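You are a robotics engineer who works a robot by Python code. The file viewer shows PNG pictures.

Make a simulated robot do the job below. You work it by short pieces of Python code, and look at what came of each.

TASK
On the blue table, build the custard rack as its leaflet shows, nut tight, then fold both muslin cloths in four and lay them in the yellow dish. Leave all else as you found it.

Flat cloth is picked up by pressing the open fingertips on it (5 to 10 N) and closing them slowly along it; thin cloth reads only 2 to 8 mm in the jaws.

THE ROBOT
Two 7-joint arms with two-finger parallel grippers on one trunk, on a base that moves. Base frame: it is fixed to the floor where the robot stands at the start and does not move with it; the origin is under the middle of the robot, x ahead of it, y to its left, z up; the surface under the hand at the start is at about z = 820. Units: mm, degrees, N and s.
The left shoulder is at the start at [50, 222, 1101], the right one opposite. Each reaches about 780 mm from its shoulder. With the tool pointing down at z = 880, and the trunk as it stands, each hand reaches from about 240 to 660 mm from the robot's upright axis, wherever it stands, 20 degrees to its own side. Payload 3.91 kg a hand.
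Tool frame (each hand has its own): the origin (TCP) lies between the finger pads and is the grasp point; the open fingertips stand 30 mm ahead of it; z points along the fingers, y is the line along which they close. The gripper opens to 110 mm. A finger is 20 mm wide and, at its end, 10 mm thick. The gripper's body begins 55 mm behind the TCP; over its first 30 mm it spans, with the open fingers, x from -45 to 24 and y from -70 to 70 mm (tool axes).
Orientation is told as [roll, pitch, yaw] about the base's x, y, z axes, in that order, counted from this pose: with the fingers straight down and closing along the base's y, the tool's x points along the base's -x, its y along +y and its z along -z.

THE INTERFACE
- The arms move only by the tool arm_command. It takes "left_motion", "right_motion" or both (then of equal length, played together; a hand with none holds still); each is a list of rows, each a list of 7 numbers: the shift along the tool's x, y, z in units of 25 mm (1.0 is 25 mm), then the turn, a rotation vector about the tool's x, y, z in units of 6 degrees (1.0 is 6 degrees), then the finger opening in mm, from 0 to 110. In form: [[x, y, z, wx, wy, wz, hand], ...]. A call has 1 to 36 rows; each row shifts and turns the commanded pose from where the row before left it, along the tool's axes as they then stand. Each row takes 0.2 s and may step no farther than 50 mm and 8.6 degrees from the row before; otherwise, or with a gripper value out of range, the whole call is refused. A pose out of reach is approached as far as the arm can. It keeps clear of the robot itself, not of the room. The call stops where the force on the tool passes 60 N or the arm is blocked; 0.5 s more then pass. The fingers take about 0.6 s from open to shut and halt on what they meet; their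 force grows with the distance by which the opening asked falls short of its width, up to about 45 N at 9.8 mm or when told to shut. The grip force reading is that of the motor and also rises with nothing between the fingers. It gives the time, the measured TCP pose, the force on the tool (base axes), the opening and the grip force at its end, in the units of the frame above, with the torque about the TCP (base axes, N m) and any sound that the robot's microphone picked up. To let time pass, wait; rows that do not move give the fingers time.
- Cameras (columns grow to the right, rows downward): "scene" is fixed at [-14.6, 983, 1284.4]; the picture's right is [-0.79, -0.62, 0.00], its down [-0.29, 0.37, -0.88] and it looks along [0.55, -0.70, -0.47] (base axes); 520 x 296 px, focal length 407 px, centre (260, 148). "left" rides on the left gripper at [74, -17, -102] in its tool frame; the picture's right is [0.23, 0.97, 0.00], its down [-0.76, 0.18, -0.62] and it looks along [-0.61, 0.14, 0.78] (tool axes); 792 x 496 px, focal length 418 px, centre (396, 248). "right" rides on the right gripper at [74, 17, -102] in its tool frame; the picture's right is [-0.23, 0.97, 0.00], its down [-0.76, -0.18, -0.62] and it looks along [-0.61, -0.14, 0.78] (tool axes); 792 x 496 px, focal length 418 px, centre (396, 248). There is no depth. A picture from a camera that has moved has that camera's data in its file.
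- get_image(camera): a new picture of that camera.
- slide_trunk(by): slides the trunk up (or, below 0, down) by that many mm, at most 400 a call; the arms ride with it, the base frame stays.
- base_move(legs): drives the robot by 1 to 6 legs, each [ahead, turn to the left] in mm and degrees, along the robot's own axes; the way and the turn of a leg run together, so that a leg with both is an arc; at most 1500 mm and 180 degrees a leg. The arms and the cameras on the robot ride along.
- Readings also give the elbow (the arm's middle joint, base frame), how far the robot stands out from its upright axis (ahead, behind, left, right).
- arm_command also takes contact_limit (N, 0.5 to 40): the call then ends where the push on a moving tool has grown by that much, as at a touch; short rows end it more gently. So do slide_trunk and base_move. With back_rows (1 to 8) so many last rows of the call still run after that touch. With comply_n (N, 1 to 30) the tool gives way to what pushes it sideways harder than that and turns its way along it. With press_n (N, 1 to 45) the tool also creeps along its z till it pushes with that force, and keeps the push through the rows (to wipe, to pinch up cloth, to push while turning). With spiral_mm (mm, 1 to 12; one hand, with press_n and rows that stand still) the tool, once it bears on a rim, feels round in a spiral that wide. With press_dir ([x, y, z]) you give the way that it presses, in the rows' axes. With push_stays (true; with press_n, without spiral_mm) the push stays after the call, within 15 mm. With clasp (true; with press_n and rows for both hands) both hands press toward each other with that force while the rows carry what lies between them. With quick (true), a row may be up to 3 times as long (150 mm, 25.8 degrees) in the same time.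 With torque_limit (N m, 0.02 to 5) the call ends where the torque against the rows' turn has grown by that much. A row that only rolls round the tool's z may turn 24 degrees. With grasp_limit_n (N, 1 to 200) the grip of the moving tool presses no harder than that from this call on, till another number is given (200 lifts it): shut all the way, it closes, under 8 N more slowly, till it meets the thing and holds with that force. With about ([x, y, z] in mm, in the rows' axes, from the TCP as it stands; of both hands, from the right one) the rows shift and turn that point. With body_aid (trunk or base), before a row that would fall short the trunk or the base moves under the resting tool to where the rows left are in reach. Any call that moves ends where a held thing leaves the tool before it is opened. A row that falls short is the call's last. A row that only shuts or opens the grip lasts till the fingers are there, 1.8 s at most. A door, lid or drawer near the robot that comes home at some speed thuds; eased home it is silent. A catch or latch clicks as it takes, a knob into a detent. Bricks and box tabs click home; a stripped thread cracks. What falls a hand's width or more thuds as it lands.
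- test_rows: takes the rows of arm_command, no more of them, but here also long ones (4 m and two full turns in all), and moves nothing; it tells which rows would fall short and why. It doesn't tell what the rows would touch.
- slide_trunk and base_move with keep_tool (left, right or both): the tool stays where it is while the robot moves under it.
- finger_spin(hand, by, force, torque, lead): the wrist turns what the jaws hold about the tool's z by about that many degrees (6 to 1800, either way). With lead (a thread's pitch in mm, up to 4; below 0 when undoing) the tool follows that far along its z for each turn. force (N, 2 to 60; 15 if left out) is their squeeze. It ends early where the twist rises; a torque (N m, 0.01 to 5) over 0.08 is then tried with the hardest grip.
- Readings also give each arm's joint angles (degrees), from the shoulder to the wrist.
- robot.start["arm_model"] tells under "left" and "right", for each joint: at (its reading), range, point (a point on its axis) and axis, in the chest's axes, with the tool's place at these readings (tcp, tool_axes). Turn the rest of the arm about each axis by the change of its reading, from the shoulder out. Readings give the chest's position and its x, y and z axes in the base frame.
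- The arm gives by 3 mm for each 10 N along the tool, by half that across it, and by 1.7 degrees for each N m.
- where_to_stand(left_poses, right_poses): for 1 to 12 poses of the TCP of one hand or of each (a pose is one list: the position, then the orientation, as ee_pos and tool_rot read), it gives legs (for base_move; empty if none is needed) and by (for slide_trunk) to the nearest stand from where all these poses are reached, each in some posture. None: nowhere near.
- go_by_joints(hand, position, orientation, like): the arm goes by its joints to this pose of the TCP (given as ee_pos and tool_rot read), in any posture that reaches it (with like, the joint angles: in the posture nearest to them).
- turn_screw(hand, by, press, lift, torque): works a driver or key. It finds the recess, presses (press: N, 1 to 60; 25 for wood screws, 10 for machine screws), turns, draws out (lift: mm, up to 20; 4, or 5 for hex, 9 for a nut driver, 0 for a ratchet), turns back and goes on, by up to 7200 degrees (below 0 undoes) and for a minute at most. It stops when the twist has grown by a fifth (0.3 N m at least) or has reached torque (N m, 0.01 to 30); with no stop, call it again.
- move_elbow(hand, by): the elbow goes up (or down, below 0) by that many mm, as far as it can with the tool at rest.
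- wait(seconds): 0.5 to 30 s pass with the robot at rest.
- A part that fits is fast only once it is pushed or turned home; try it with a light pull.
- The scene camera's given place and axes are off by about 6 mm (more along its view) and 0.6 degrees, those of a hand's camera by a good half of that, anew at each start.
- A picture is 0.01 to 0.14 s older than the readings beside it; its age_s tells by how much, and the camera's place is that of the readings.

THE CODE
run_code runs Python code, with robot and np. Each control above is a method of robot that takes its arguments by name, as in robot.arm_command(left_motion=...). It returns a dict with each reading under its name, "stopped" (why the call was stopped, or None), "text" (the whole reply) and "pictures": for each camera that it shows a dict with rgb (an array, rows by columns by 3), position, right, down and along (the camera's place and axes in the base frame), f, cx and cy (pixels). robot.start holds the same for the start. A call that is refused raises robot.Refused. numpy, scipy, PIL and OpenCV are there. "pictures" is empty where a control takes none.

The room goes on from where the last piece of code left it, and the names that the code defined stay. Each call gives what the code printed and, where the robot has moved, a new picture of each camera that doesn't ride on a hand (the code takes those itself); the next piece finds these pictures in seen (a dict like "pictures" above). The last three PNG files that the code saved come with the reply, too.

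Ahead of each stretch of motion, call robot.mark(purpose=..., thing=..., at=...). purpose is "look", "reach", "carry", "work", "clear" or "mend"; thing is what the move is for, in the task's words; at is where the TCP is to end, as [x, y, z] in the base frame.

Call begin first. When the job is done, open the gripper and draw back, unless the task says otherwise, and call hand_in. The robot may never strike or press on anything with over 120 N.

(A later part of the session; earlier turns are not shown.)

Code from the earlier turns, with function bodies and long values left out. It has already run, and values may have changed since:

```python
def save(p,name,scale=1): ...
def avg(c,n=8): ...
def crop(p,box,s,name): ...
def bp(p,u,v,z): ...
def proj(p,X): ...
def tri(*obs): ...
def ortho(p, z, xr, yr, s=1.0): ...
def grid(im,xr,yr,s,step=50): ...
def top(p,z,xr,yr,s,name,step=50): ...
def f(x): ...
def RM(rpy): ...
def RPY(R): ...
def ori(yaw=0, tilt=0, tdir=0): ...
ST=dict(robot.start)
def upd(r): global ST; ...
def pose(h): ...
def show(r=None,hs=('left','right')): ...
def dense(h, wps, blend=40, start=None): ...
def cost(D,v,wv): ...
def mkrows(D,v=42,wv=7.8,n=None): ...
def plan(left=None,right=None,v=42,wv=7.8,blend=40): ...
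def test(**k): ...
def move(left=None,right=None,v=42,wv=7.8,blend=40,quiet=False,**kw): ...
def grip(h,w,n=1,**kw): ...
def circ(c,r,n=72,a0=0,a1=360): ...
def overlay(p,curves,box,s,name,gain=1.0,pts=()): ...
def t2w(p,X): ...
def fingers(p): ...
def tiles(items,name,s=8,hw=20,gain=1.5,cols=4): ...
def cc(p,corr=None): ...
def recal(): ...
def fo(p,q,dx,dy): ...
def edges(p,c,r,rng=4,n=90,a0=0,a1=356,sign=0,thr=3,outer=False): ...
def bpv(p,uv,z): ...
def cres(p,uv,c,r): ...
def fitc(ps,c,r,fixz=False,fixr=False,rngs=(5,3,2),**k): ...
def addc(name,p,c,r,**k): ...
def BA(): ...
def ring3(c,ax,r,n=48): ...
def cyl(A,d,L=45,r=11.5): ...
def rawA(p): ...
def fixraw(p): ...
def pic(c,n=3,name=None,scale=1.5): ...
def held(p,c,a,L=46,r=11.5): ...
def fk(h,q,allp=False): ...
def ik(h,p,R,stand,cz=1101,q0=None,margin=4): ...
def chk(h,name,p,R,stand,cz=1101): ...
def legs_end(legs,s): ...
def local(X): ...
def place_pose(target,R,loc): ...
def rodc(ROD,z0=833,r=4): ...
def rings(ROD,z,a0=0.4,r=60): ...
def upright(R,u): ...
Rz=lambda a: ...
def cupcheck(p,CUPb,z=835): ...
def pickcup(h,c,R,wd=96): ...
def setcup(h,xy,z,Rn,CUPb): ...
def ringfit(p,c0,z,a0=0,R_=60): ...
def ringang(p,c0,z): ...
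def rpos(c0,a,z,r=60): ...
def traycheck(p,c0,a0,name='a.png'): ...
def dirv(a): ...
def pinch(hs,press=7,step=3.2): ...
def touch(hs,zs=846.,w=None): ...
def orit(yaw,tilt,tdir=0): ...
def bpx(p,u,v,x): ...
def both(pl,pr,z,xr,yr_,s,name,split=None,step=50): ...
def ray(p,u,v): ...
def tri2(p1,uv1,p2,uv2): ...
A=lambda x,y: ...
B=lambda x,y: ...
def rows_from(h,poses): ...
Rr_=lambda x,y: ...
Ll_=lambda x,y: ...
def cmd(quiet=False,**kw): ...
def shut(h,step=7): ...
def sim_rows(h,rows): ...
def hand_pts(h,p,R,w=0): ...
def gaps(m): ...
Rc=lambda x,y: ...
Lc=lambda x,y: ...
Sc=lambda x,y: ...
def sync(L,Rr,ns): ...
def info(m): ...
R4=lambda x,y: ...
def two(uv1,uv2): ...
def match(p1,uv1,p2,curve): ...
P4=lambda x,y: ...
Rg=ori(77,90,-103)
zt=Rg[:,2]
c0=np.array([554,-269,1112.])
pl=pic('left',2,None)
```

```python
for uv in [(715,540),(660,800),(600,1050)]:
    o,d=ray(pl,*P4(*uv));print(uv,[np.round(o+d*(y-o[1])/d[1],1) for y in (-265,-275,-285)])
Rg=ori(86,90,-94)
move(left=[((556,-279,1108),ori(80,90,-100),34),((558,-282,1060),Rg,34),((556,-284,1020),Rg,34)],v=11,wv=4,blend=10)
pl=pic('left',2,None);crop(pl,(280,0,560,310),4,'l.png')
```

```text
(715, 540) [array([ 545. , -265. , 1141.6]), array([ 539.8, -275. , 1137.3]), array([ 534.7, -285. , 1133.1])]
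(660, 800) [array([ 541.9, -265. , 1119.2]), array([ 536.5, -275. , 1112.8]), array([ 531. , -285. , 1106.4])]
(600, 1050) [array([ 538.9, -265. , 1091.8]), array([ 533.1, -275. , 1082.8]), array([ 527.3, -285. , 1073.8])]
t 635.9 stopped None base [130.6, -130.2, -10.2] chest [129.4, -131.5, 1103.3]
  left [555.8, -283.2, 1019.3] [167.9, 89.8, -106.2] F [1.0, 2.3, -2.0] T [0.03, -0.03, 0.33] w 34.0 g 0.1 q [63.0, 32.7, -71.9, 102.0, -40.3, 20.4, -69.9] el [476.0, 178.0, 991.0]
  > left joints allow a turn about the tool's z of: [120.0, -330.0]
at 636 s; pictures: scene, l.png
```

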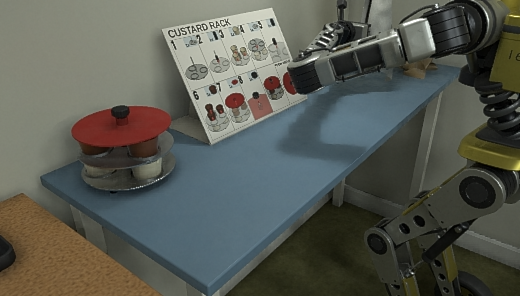

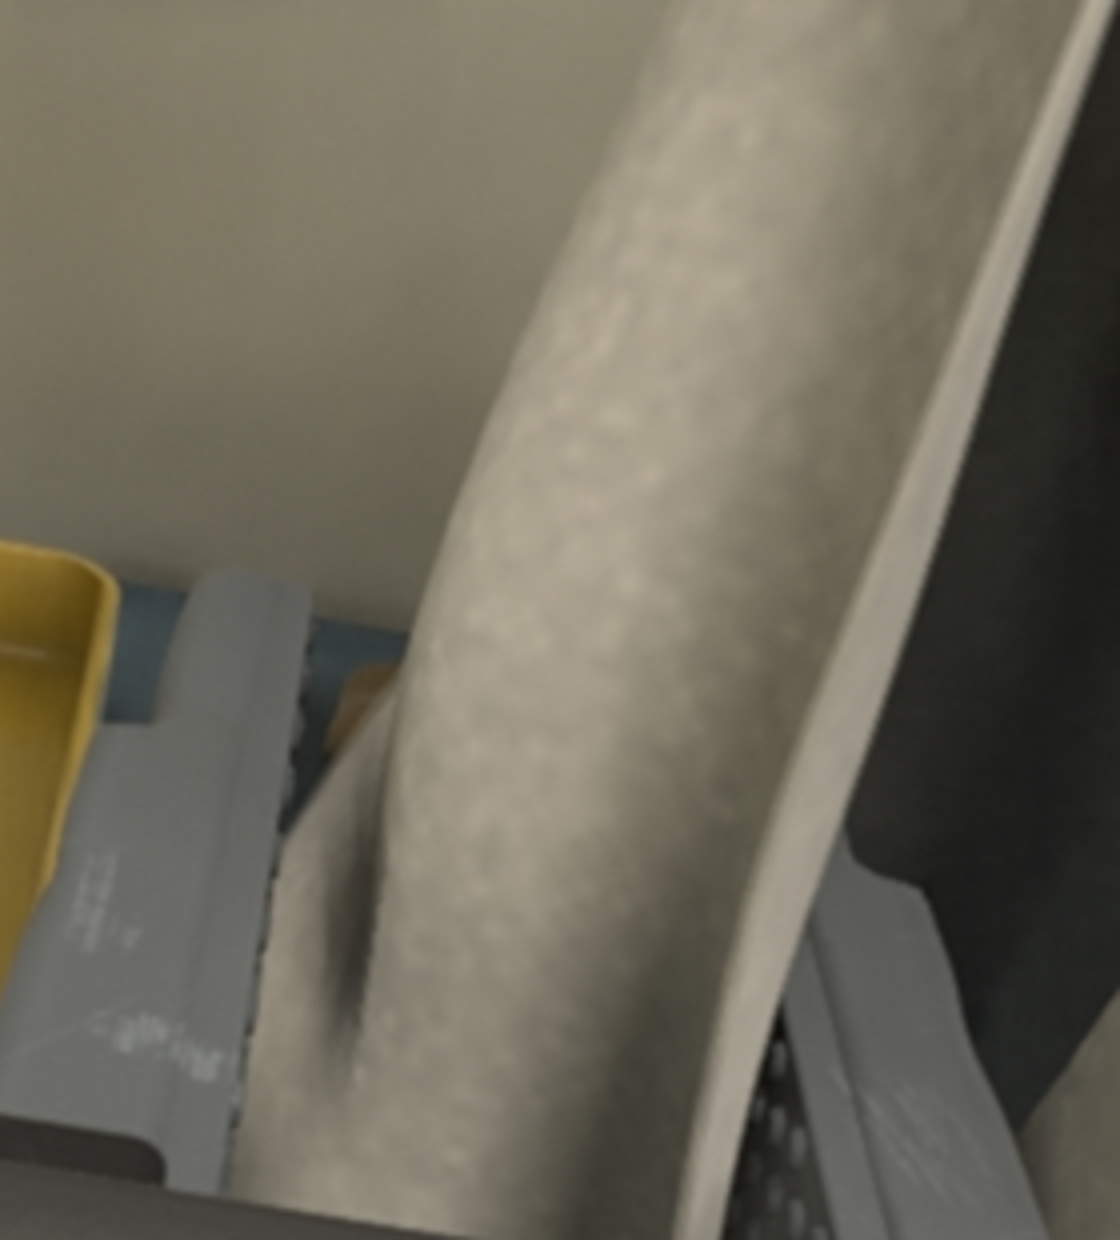

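```python
move(left=[((556,-266,996),Rg,30)],v=9,wv=4)
pl=pic('left',2,None);crop(pl,(280,40,560,330),4,'l.png')
ps=pic('scene',4,None);crop(ps,(325,10,410,80),12,'s.png')
```

```text
t 638.1 stopped None base [130.6, -130.2, -10.2] chest [129.4, -131.5, 1103.3]
  left [556.0, -266.6, 996.5] [-65.6, 89.6, 20.3] F [-1.6, 1.1, -3.1] T [-0.14, -0.02, 0.61] w 28.1 g 0.0 q [58.1, 34.8, -69.5, 102.5, -40.3, 23.0, -73.9] el [463.0, 190.0, 974.0]
  > left joints allow a turn about the tool's z of: [120.0, -330.0]
at 639 s; pictures: scene, l.png, s.png
```

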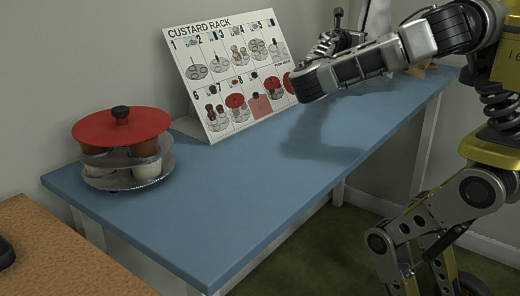

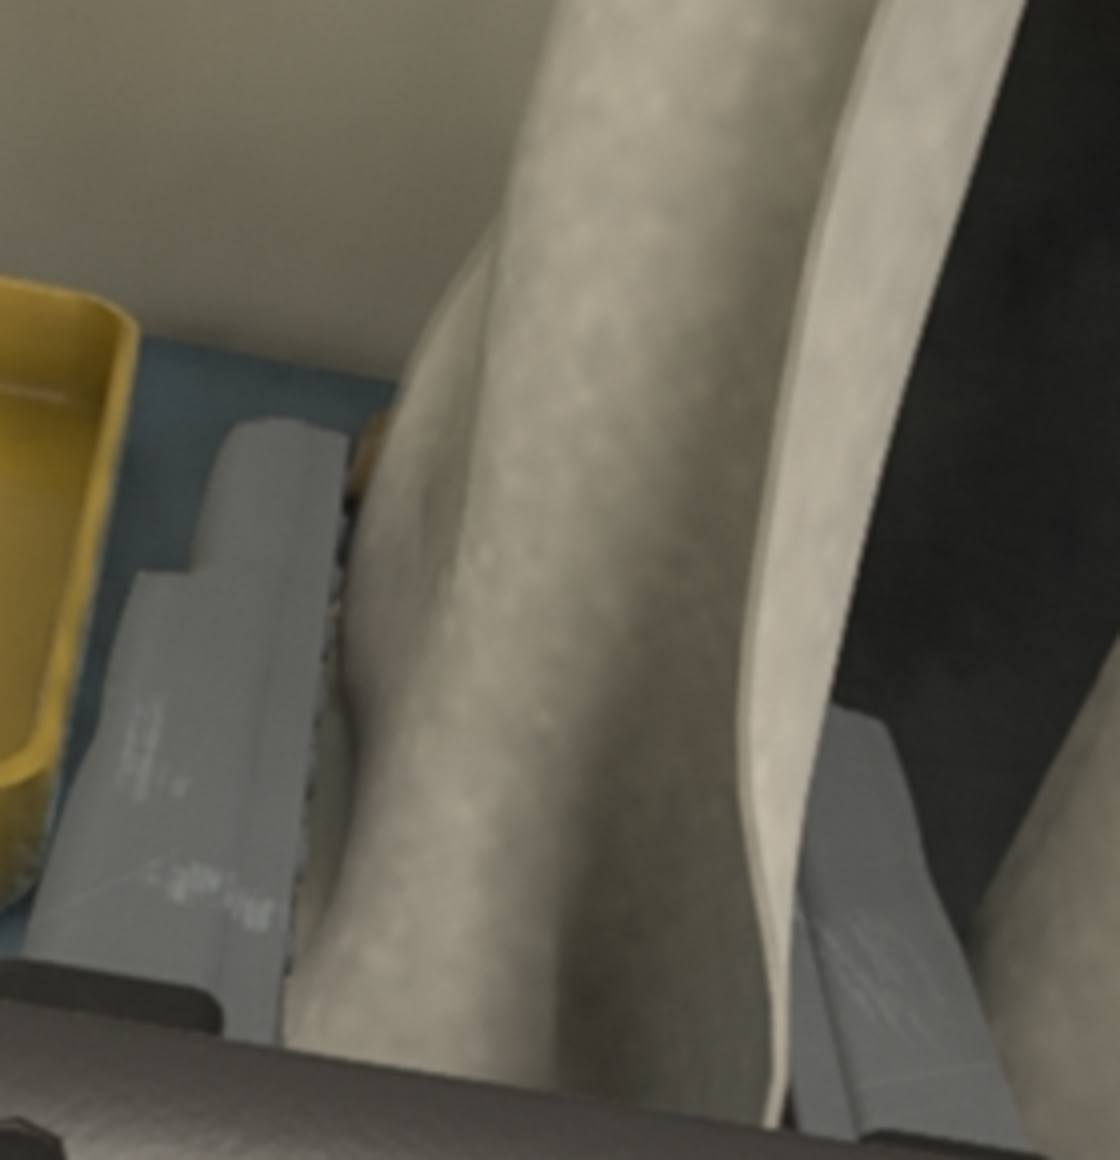

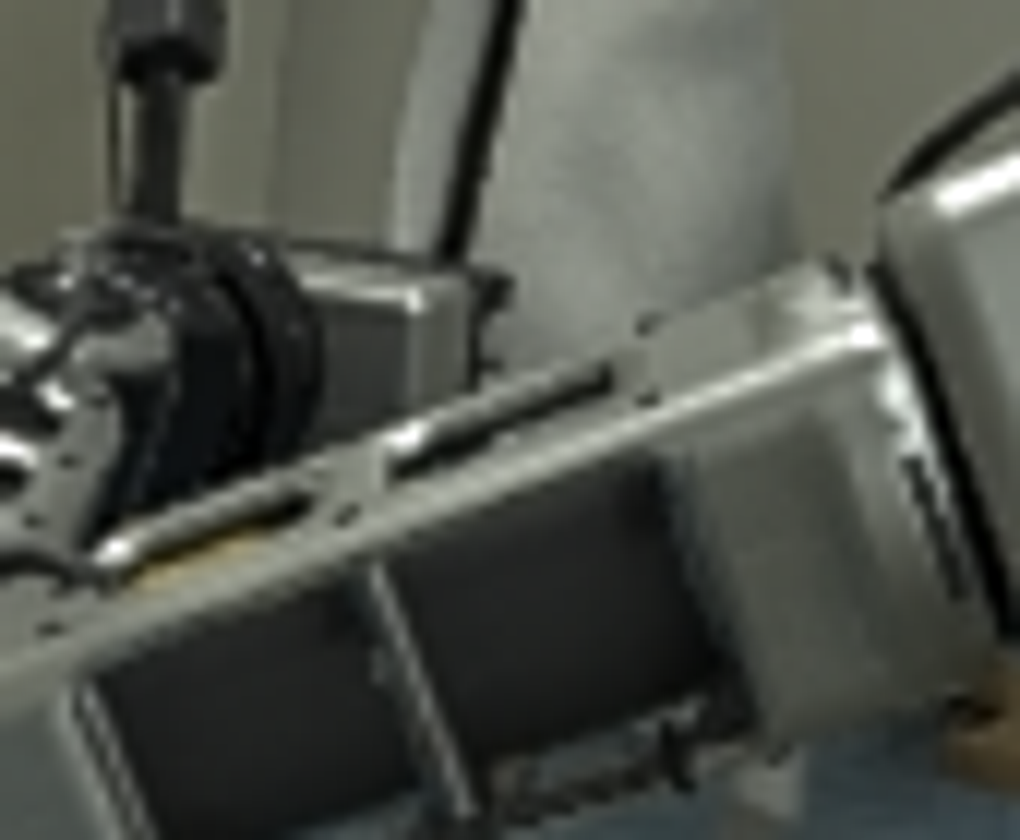

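```python
move(left=[((556,-236,994),Rg,30)],v=12,wv=4)
upd(robot.wait(seconds=0.5))
pl=pic('left',2,None);crop(pl,(280,40,560,330),4,'l.png')
```

```text
t 642.8 stopped None base [130.6, -130.2, -10.2] chest [129.4, -131.5, 1103.8]
  left [555.9, -235.5, 994.1] [168.8, 89.9, -105.1] F [-1.2, 2.1, -3.7] T [-0.18, 0.02, 0.57] w 28.1 g 0.0 q [55.6, 40.1, -67.5, 105.2, -36.3, 25.4, -77.5] el [449.0, 216.0, 975.0]
  > left joints allow a turn about the tool's z of: [120.0, -330.0]
at 644 s; pictures: scene, l.png
```

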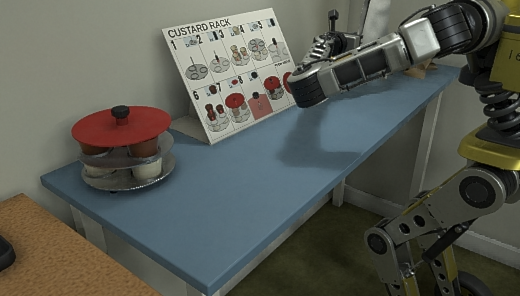

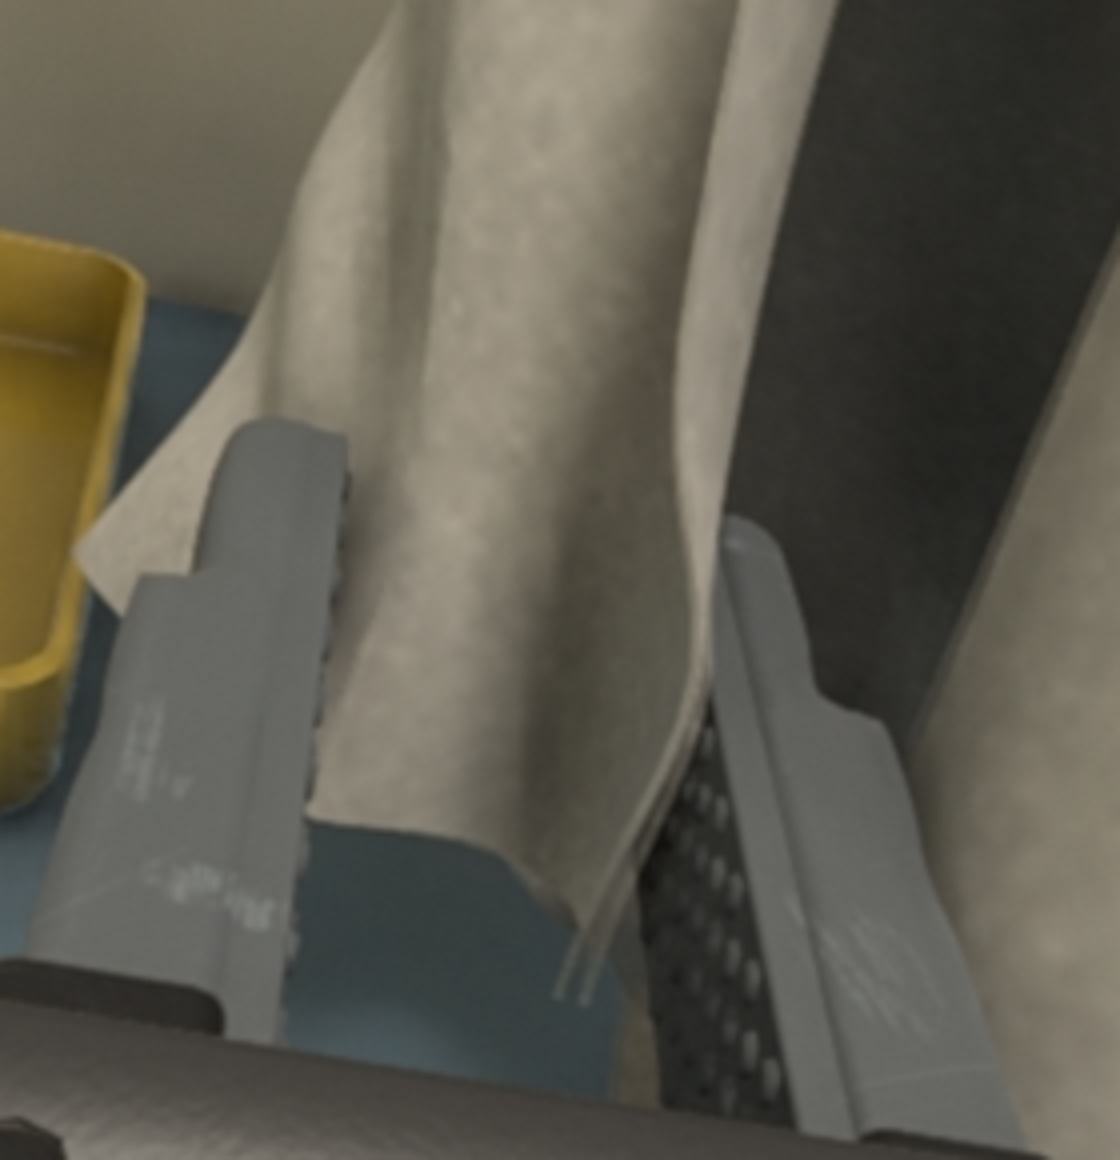

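```python
move(left=[((555,-238,988),Rg,28)],v=9,quiet=True)
cmd(left_motion=[[0,0,0,0,0,0,0]])
L=[((565,-170,1040),ori(88,70,-90),0),((575,-115,1120),ori(90,25,-90),0),((575,-102,1160),ori(90),0)]
Rr=[((530,-290,1225),ori(-165,5,160),0),((560,-335,1185),ori(-110),0),((575,-360,1160),ori(-90),0)]
m=sync(L,Rr,[9,9,7]);ok,g=info(m)
if ok and g>45 and ST['left_width']>1:
    robot.mark(purpose='mend',thing='white muslin cloth',at=[575,-102,1160])
    cmd(**m)
    upd(robot.wait(seconds=1.5))
    print(ST['left_contact_force'],ST['right_contact_force'])
    pl=pic('left',2,'l.png',1);pr=pic('right',2,'r.png',1)
    ps=pic('scene',6,None);crop(ps,(300,0,400,100),9,'s.png')
```

```text
t 647.4 stopped None base [130.6, -130.2, -10.2] chest [129.4, -131.5, 1103.8]
  left [555.4, -238.1, 988.1] [155.1, 89.9, -118.8] F [-0.5, 1.9, -2.5] T [-0.04, 0.11, 0.37] w 10.5 g 44.8 q [54.8, 39.4, -67.5, 104.6, -36.5, 25.4, -78.3] el [449.0, 214.0, 971.0]
  > left joints allow a turn about the tool's z of: [120.0, -330.0]
tips [222 216 210 206 201 198 195 192 190 188 187 187 188 191 195 201 208 215
 221 226 232 238 244 251 258]
gap 66.0 step [(11, np.float64(5.2)), (8, np.float64(6.6))]
every row is in reach
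t 653.1 stopped None base [130.6, -130.2, -10.2] chest [129.4, -131.4, 1102.7]
  left [574.5, -102.3, 1159.8] [0.3, -0.3, 90.3] F [-2.4, -0.5, -1.0] T [0.1, -0.27, 0.09] w 10.5 g 45.0 q [130.8, 25.1, -102.2, 81.3, -54.4, 102.0, -23.5] el [448.0, 146.0, 1281.0]
  right [575.2, -360.5, 1160.3] [0.0, 0.1, -89.8] F [-2.0, 2.4, -0.7] T [-0.34, -0.12, 0.07] w 1.9 g 45.1 q [128.9, 24.5, -105.9, 70.2, -57.2, 103.3, -56.0] el [336.0, -503.0, 1274.0]
  > left joints allow a turn about the tool's z of: [150.0, -220.0]
  > right joints allow a turn about the tool's z of: [240.0, -120.0]
[-3.0, -0.3, -1.6] [-2.0, 2.3, -0.7]
at 655 s; pictures: scene, l.png, r.png, s.png
```

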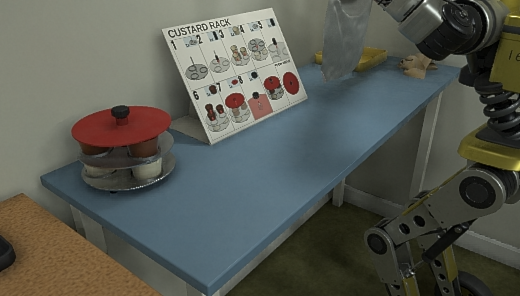

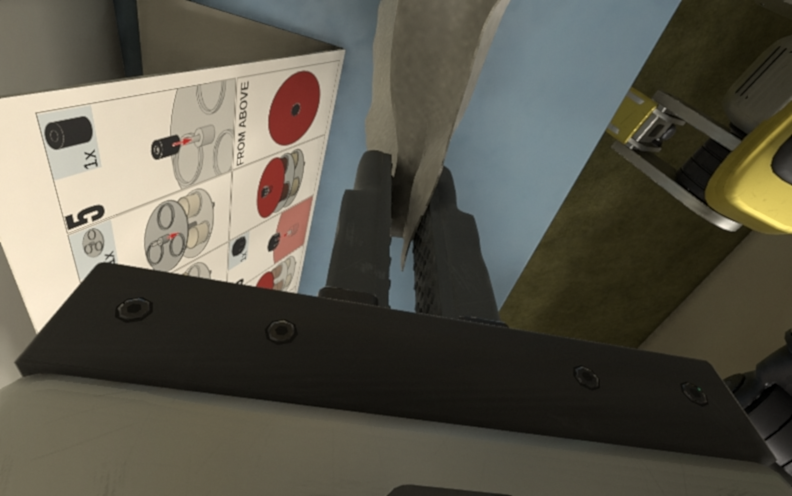

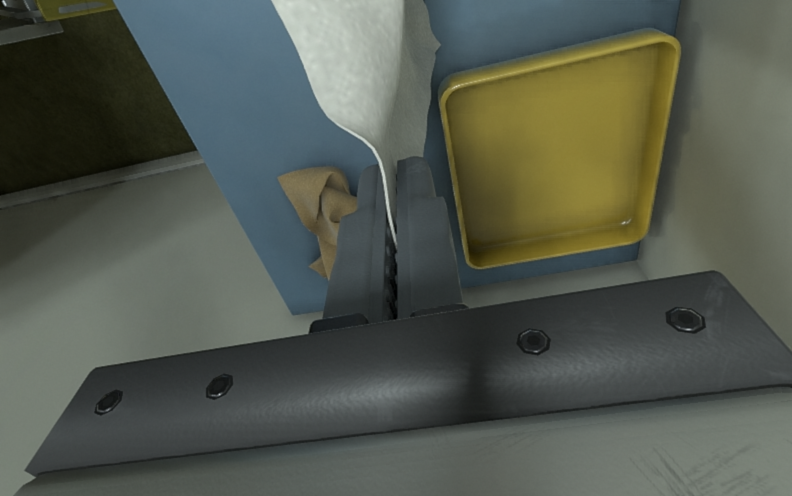

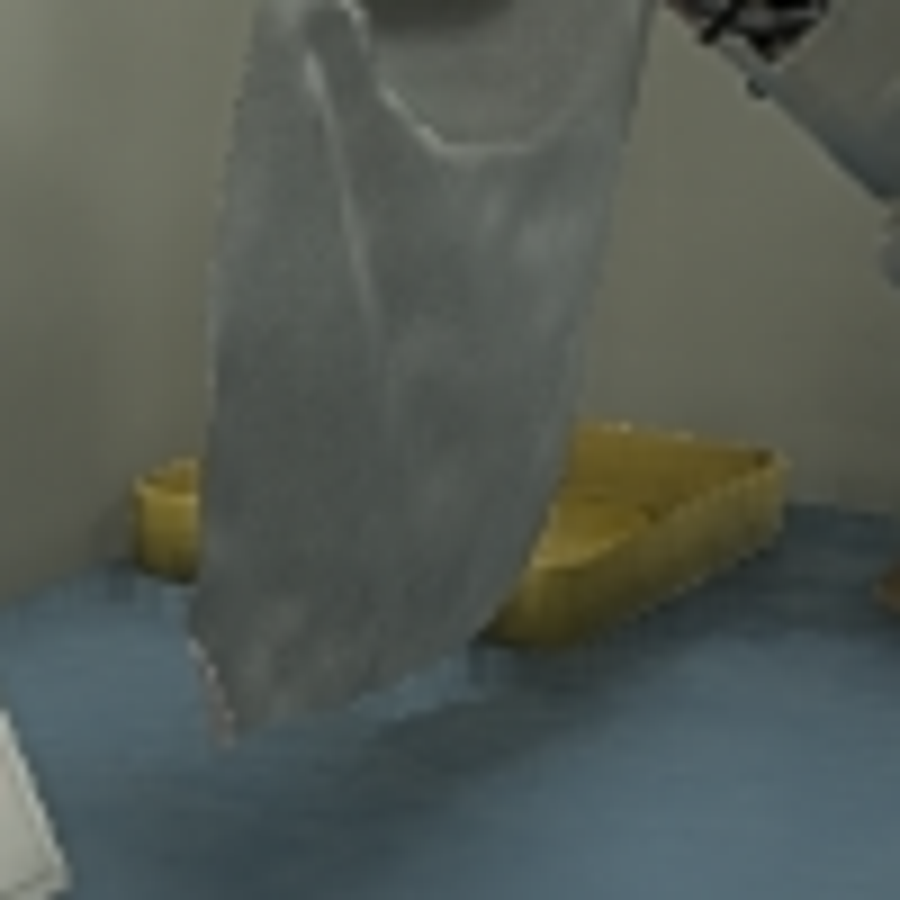

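```python
robot.mark(purpose='work',thing='white muslin cloth',at=[575,-90,1160])
move(left=[((575,-90,1160),ori(90),0)],right=[((575,-368,1160),ori(-90),0)],v=4,contact_limit=5)
upd(robot.wait(seconds=1))
print(ST['left_contact_force'],ST['right_contact_force'])
pl=pic('left',2,'l.png',1);pr=pic('right',2,'r.png',1)
ps=pic('scene',6,None);crop(ps,(300,0,400,100),9,'s.png')
```

```text
t 656.2 stopped None base [130.6, -130.2, -10.2] chest [129.4, -131.5, 1102.7]
  left [575.2, -90.9, 1160.5] [0.0, 0.3, 89.7] F [-1.0, -3.2, -0.1] T [0.06, 0.02, 0.1] w 10.5 g 45.3 q [130.9, 27.4, -101.9, 82.9, -54.9, 101.9, -24.4] el [446.0, 158.0, 1279.0]
  right [574.8, -367.0, 1159.8] [0.0, 0.2, -89.9] F [-1.2, 4.3, -0.8] T [-0.3, 0.0, -0.05] w 1.9 g 45.1 q [128.9, 25.4, -105.9, 70.5, -57.6, 103.3, -56.5] el [334.0, -507.0, 1272.0]
  > left joints allow a turn about the tool's z of: [150.0, -220.0]
  > right joints allow a turn about the tool's z of: [240.0, -120.0]
[-1.0, -3.3, -0.3] [-1.2, 4.3, -0.8]
at 657 s; pictures: scene, l.png, r.png, s.png
```

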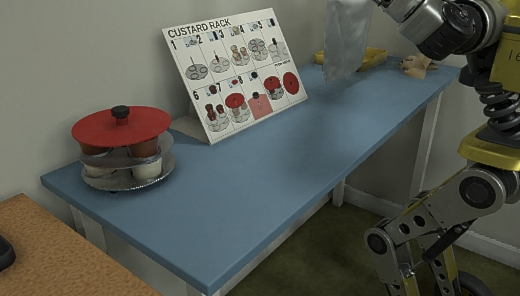

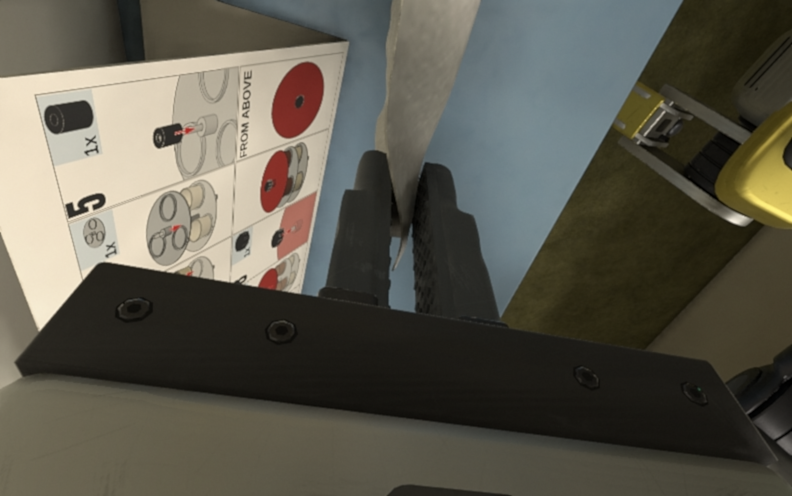

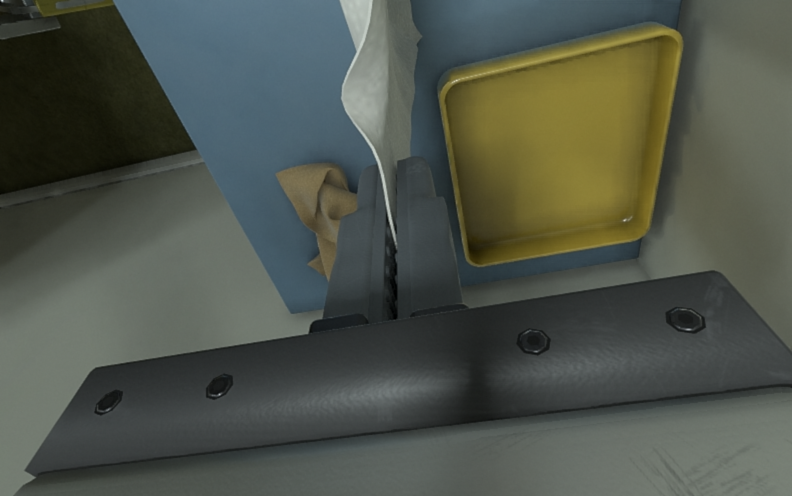

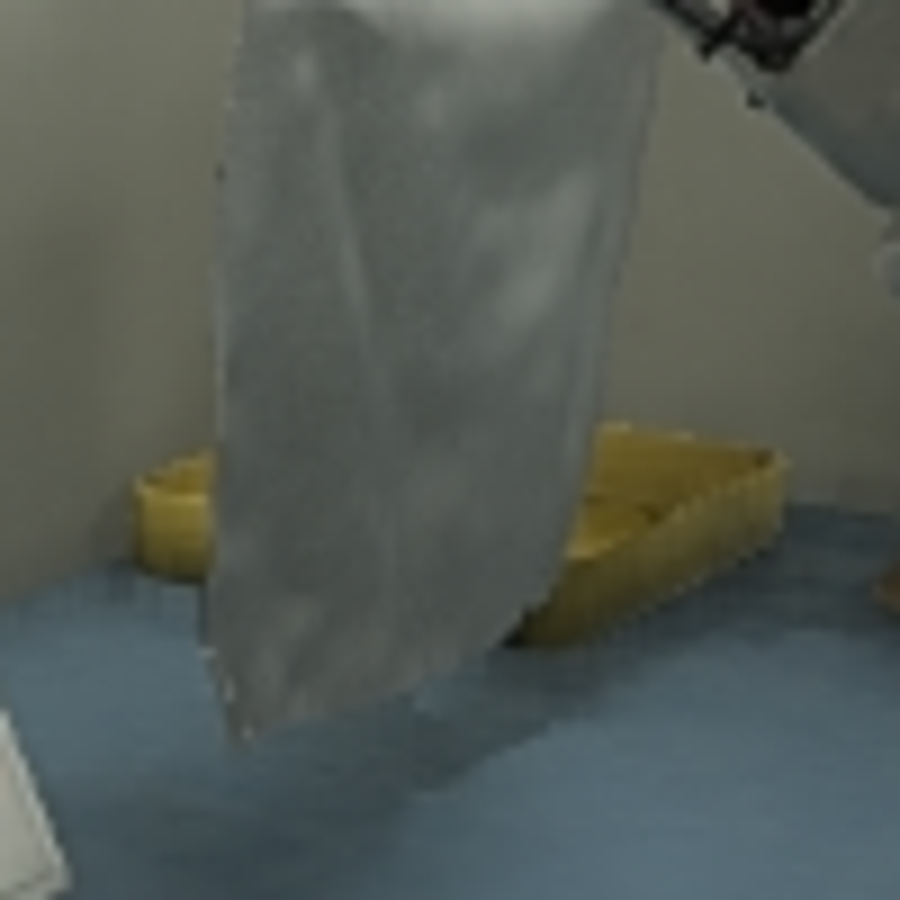

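```python
yL,yR=-100,-374
def two(x,z,tl=0,yl=None,yr=None,w=0,xr=None):
    RL_,RR_=ori(90,abs(tl),0 if tl>0 else 180),ori(-90,abs(tl),0 if tl>0 else 180)
    a=np.array([x,yL if yl is None else yl,z-30.])-30*RL_[:,2]; b=np.array([x if xr is None else xr,yR if yr is None else yr,z-30.])-30*RR_[:,2]
    return (a,RL_,w),(b,RR_,w)
W=[two(555,1135),two(520,1095),two(450,1035),two(385,985)]
m=sync([w[0] for w in W],[w[1] for w in W],[4,5,7,7]);ok,g=info(m)
if ok:
    robot.mark(purpose='work',thing='white muslin cloth',at=[385,-100,985])
    cmd(**m)
    pl=pic('left',2,'l.png',1);pr=pic('right',2,'r.png',1)
    ps=pic('scene',8,None);crop(ps,(315,30,425,120),9,'s.png')
```

```text
tips [275 275 275 274 274 274 274 274 274 274 274 274 274 274 274 274 274 274
 274 274 274 274 274]
gap 82.0 step [(13, np.float64(0.1)), (13, np.float64(0.1))]
every row is in reach
t 662.3 stopped None base [130.6, -130.2, -10.2] chest [129.5, -131.4, 1103.3]
  left [385.1, -98.6, 983.8] [-0.2, -0.1, 90.3] F [-2.1, -1.6, -0.6] T [-0.17, -0.32, 0.07] w 10.5 g 45.0 q [128.0, 29.3, -106.2, 136.8, -63.7, 70.1, 18.7] el [454.0, 166.0, 1264.0]
  right [384.3, -374.3, 985.2] [0.1, 0.0, -90.0] F [0.9, 4.4, 0.7] T [0.23, 0.23, 0.02] w 1.9 g 45.3 q [128.2, 57.1, -113.8, 136.1, -69.6, 82.3, -27.0] el [237.0, -621.0, 1207.0]
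  > left joints allow a turn about the tool's z of: [200.0, -200.0]
  > right joints allow a turn about the tool's z of: [210.0, -150.0]
at 662 s; pictures: scene, l.png, r.png, s.png
```

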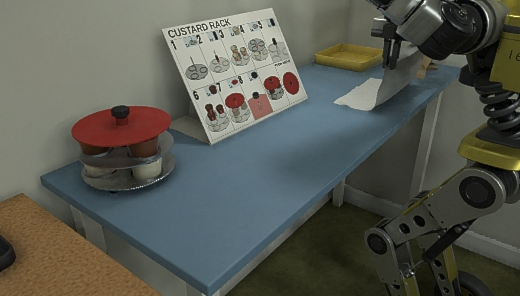

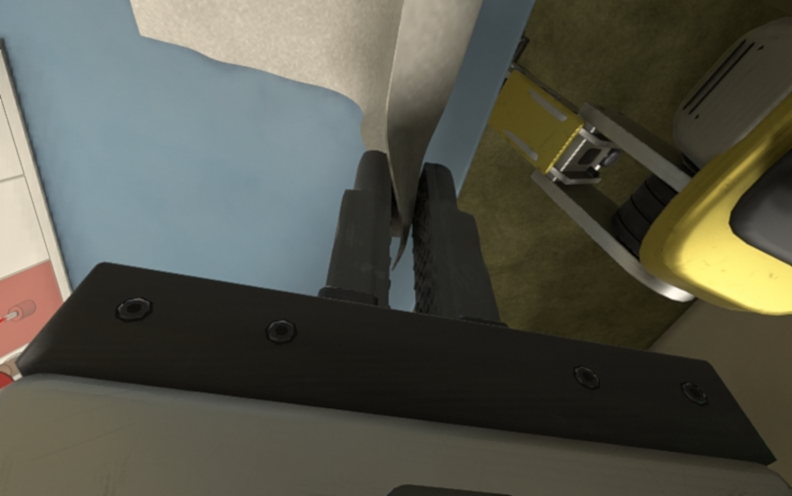

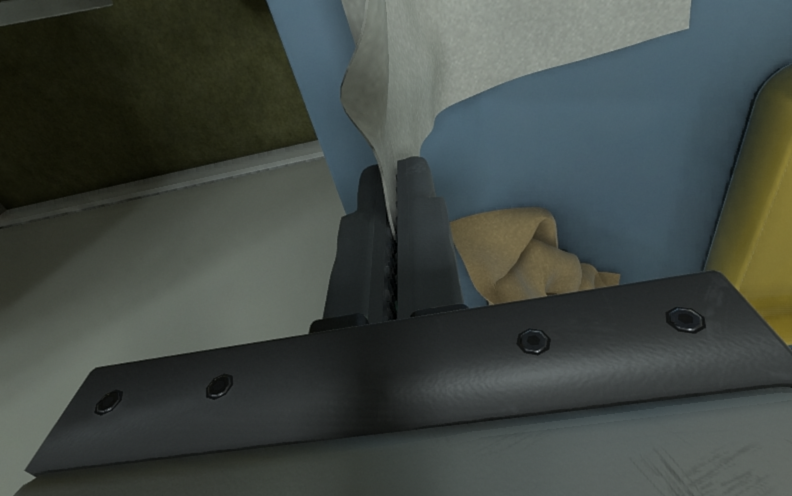

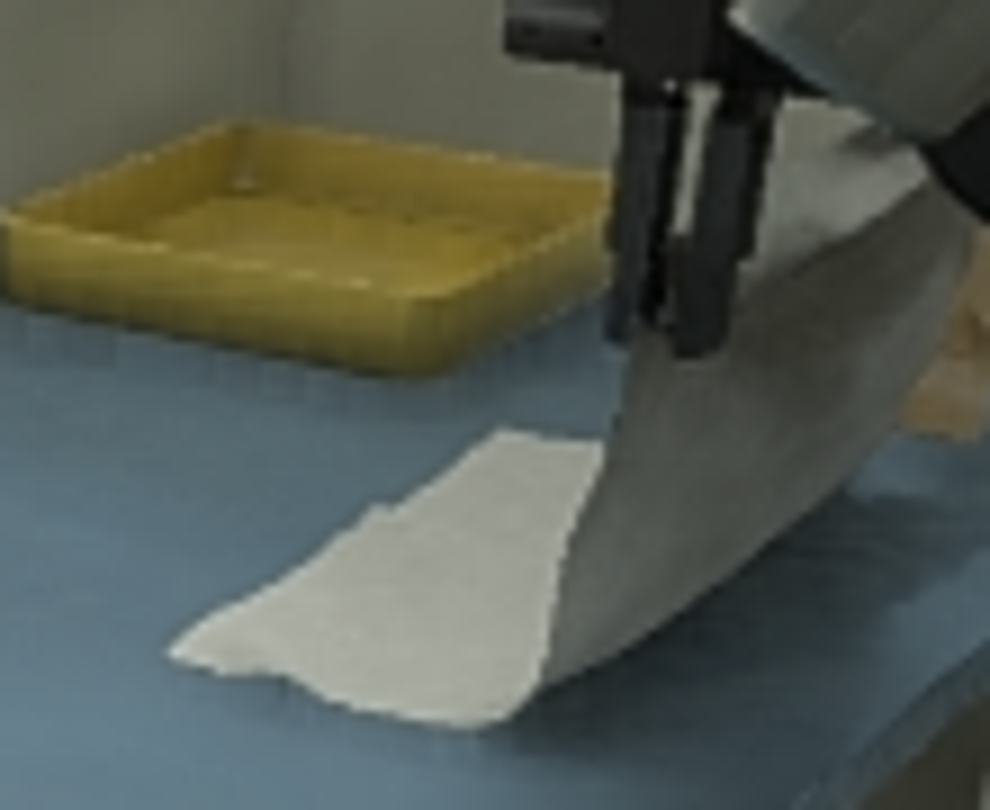

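```python
cl=bp(pl,141,36,821.5);cr=bp(pr,690,28,821.5);print(cl,cr,np.linalg.norm(cl-cr))
print('side edges',bp(pl,300,85,821.5),bp(pr,500,80,821.5))
W=[two(425,968,-6),two(470,935,-14),two(500,900,-22)]
m=sync([w[0] for w in W],[w[1] for w in W],[5,5,5]);ok,g=info(m)
if ok:
    robot.mark(purpose='work',thing='white muslin cloth',at=[520,-100,865])
    cmd(**m)
    pl=pic('left',2,'l.png',1);pr=pic('right',2,'r.png',1)
    ps=pic('scene',8,None);crop(ps,(315,30,425,120),9,'s.png')
```

```text
[536.4 -82.3 821.5] [ 552.5 -386.5  821.5] 304.53974765731294
side edges [444.  -76.3 821.5] [ 444.7 -391.1  821.5]
tips [275 275 275 274 274 274 274 274 274 274 274 274 274 274 274]
gap 82.0 step [(12, np.float64(1.6)), (12, np.float64(1.6))]
every row is in reach
t 665.9 stopped None base [130.6, -130.2, -10.2] chest [129.2, -131.5, 1103.9]
  left [511.1, -100.0, 897.8] [22.2, -0.1, 89.9] F [-1.5, -0.4, -1.8] T [-0.2, -0.05, 0.2] w 9.5 g 41.9 q [104.1, 30.0, -113.9, 100.1, -58.4, 78.2, -19.6] el [499.0, 162.0, 1161.0]
  right [511.5, -374.8, 897.4] [-21.8, -0.4, -89.7] F [-0.5, 2.7, 1.8] T [-0.17, -0.13, 0.16] w 1.9 g 44.7 q [105.1, 31.2, -117.7, 89.2, -62.1, 87.9, -50.7] el [366.0, -542.0, 1162.9]
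  > left joints allow a turn about the tool's z of: [160.0, -210.0]
  > right joints allow a turn about the tool's z of: [230.0, -120.0]
at 666 s; pictures: scene, l.png, r.png, s.png
```

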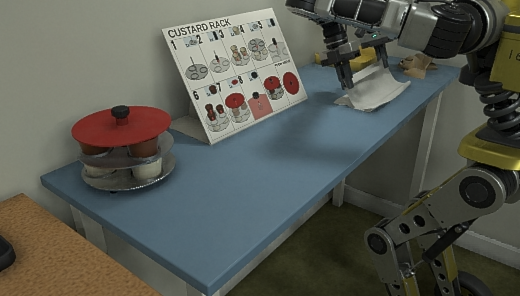

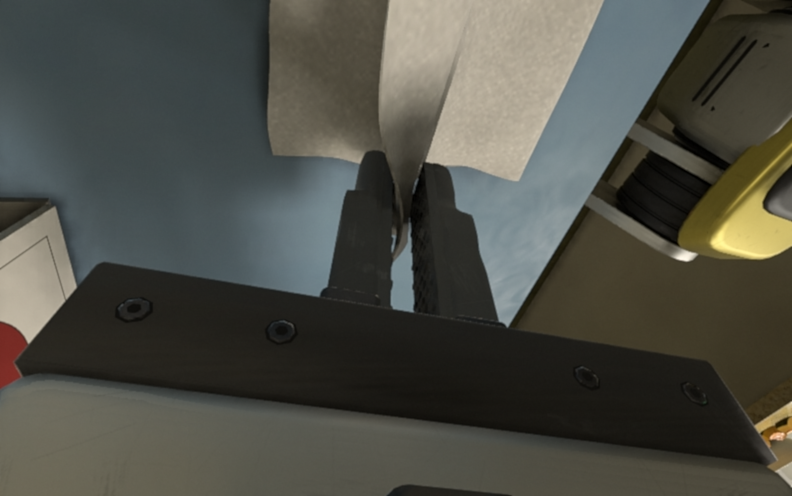

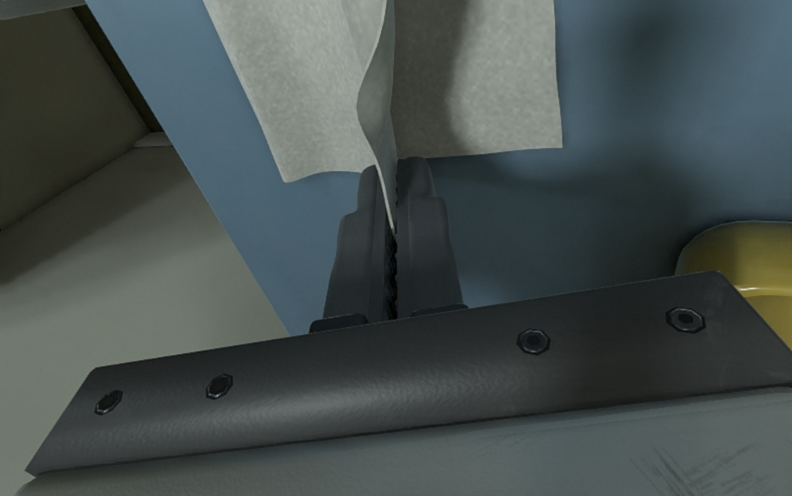

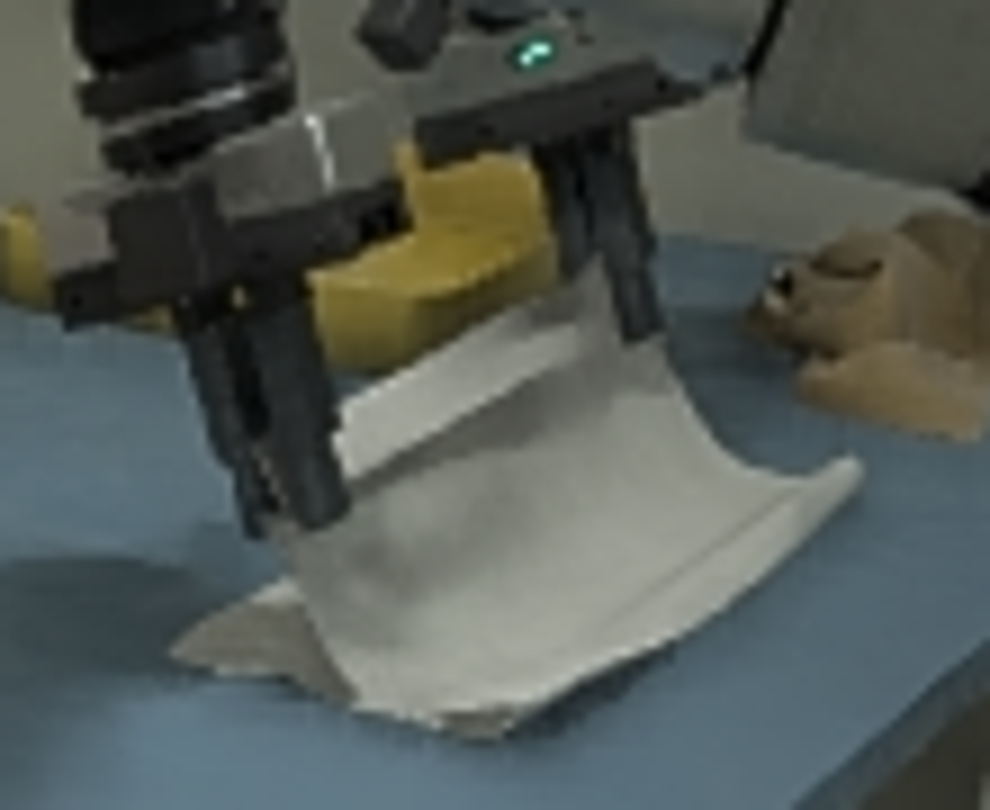

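```python
pl=pic('left',4,None);pr=pic('right',4,None)
print('corners',bp(pl,272,155,821.5),bp(pr,563,147,821.5))
print('fold',bp(pl,520,181,826),bp(pr,285,182,828))
def in_tool(p,h,uv,x=10):
    o,d=ray(p,*uv);q,R=pose(h);o=R.T@(o-q);d=R.T@d;return o+d*(x-o[0])/d[0]
print(in_tool(pr,'right',(395,236)),in_tool(pl,'left',(407,225)),in_tool(pl,'left',(393,258),-10))
crop(pl,(340,120,480,300),5,'l.png');crop(pr,(330,120,470,300),5,'r.png')
```

```text
corners [536.9 -82.7 821.5] [ 551.5 -387.2  821.5]
fold [398.3 -72.2 826. ] [ 408.  -400.6  828. ]
[ 10.    1.4 -13.8] [ 10.   -1.4 -10.7] [-10.   -0.7  -1.3]
at 666 s; pictures: l.png, r.png
```

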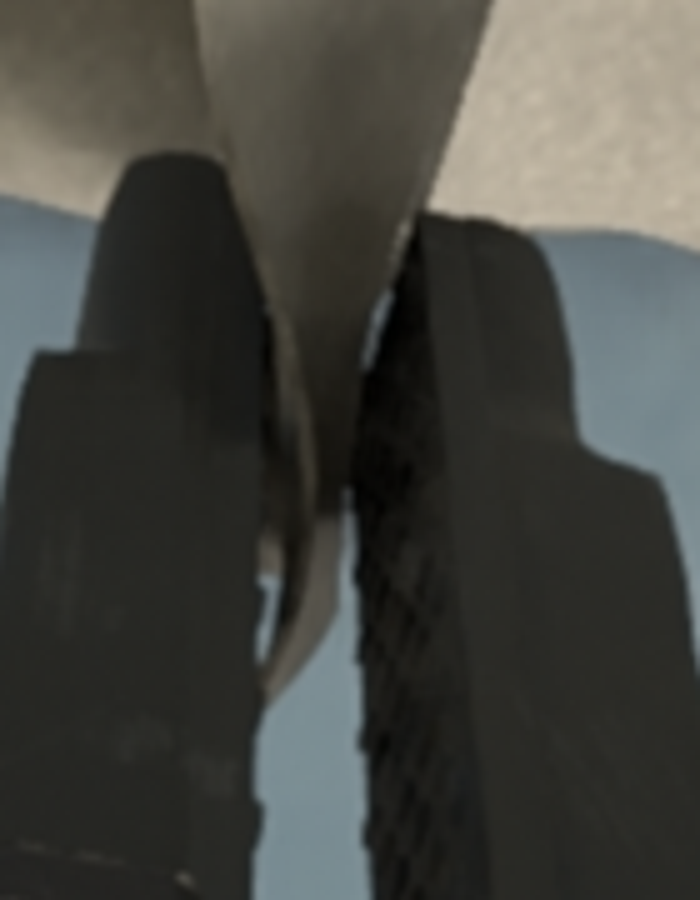

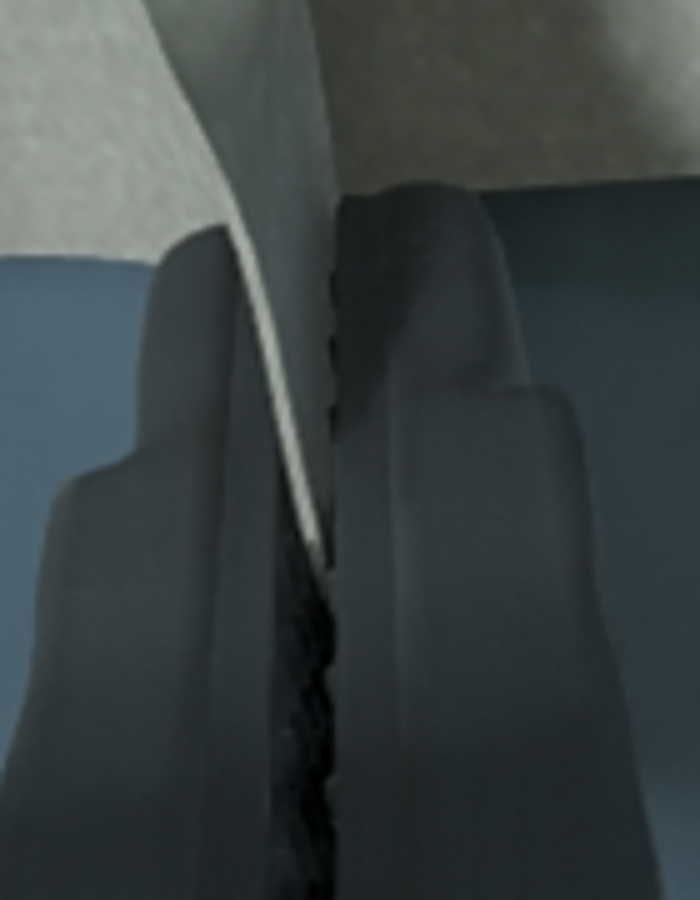

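```python
W=[two(440,955,-12,xr=445),two(378,972,-2,xr=386),two(412,953,-6,xr=424),two(458,922,-15,xr=472),two(484,895,-24,xr=497)]
m=sync([w[0] for w in W],[w[1] for w in W],[5,5,4,4,4]);ok,g=info(m)
if ok:
    cmd(**m)
    pl=pic('left',3,'l.png',1);pr=pic('right',3,'r.png',1)
    ps=pic('scene',8,None);crop(ps,(315,30,425,120),9,'s.png')
```

```text
tips [275 275 274 274 274 274 274 274 274 274 274 274 274 274 274 274 274 274
 274 274 274 274]
gap 81.0 step [(17, np.float64(2.3)), (17, np.float64(2.3))]
every row is in reach
t 670.8 stopped None base [130.6, -130.2, -10.2] chest [129.2, -131.5, 1102.8]
  left [495.8, -99.8, 892.3] [23.9, 0.2, 89.9] F [-2.3, 0.8, 0.2] T [-0.24, -0.19, 0.15] w 9.5 g 42.2 q [104.3, 30.2, -115.1, 102.5, -57.1, 76.5, -18.7] el [499.0, 163.0, 1160.0]
  right [508.7, -374.3, 892.9] [-24.0, 0.1, -90.4] F [0.1, 2.5, 0.1] T [-0.15, 0.18, 0.15] w 1.9 g 45.3 q [104.2, 30.8, -118.0, 87.9, -60.5, 88.8, -51.2] el [368.0, -541.0, 1159.0]
  > left joints allow a turn about the tool's z of: [160.0, -210.0]
  > right joints allow a turn about the tool's z of: [230.0, -120.0]
at 671 s; pictures: scene, l.png, r.png, s.png
```

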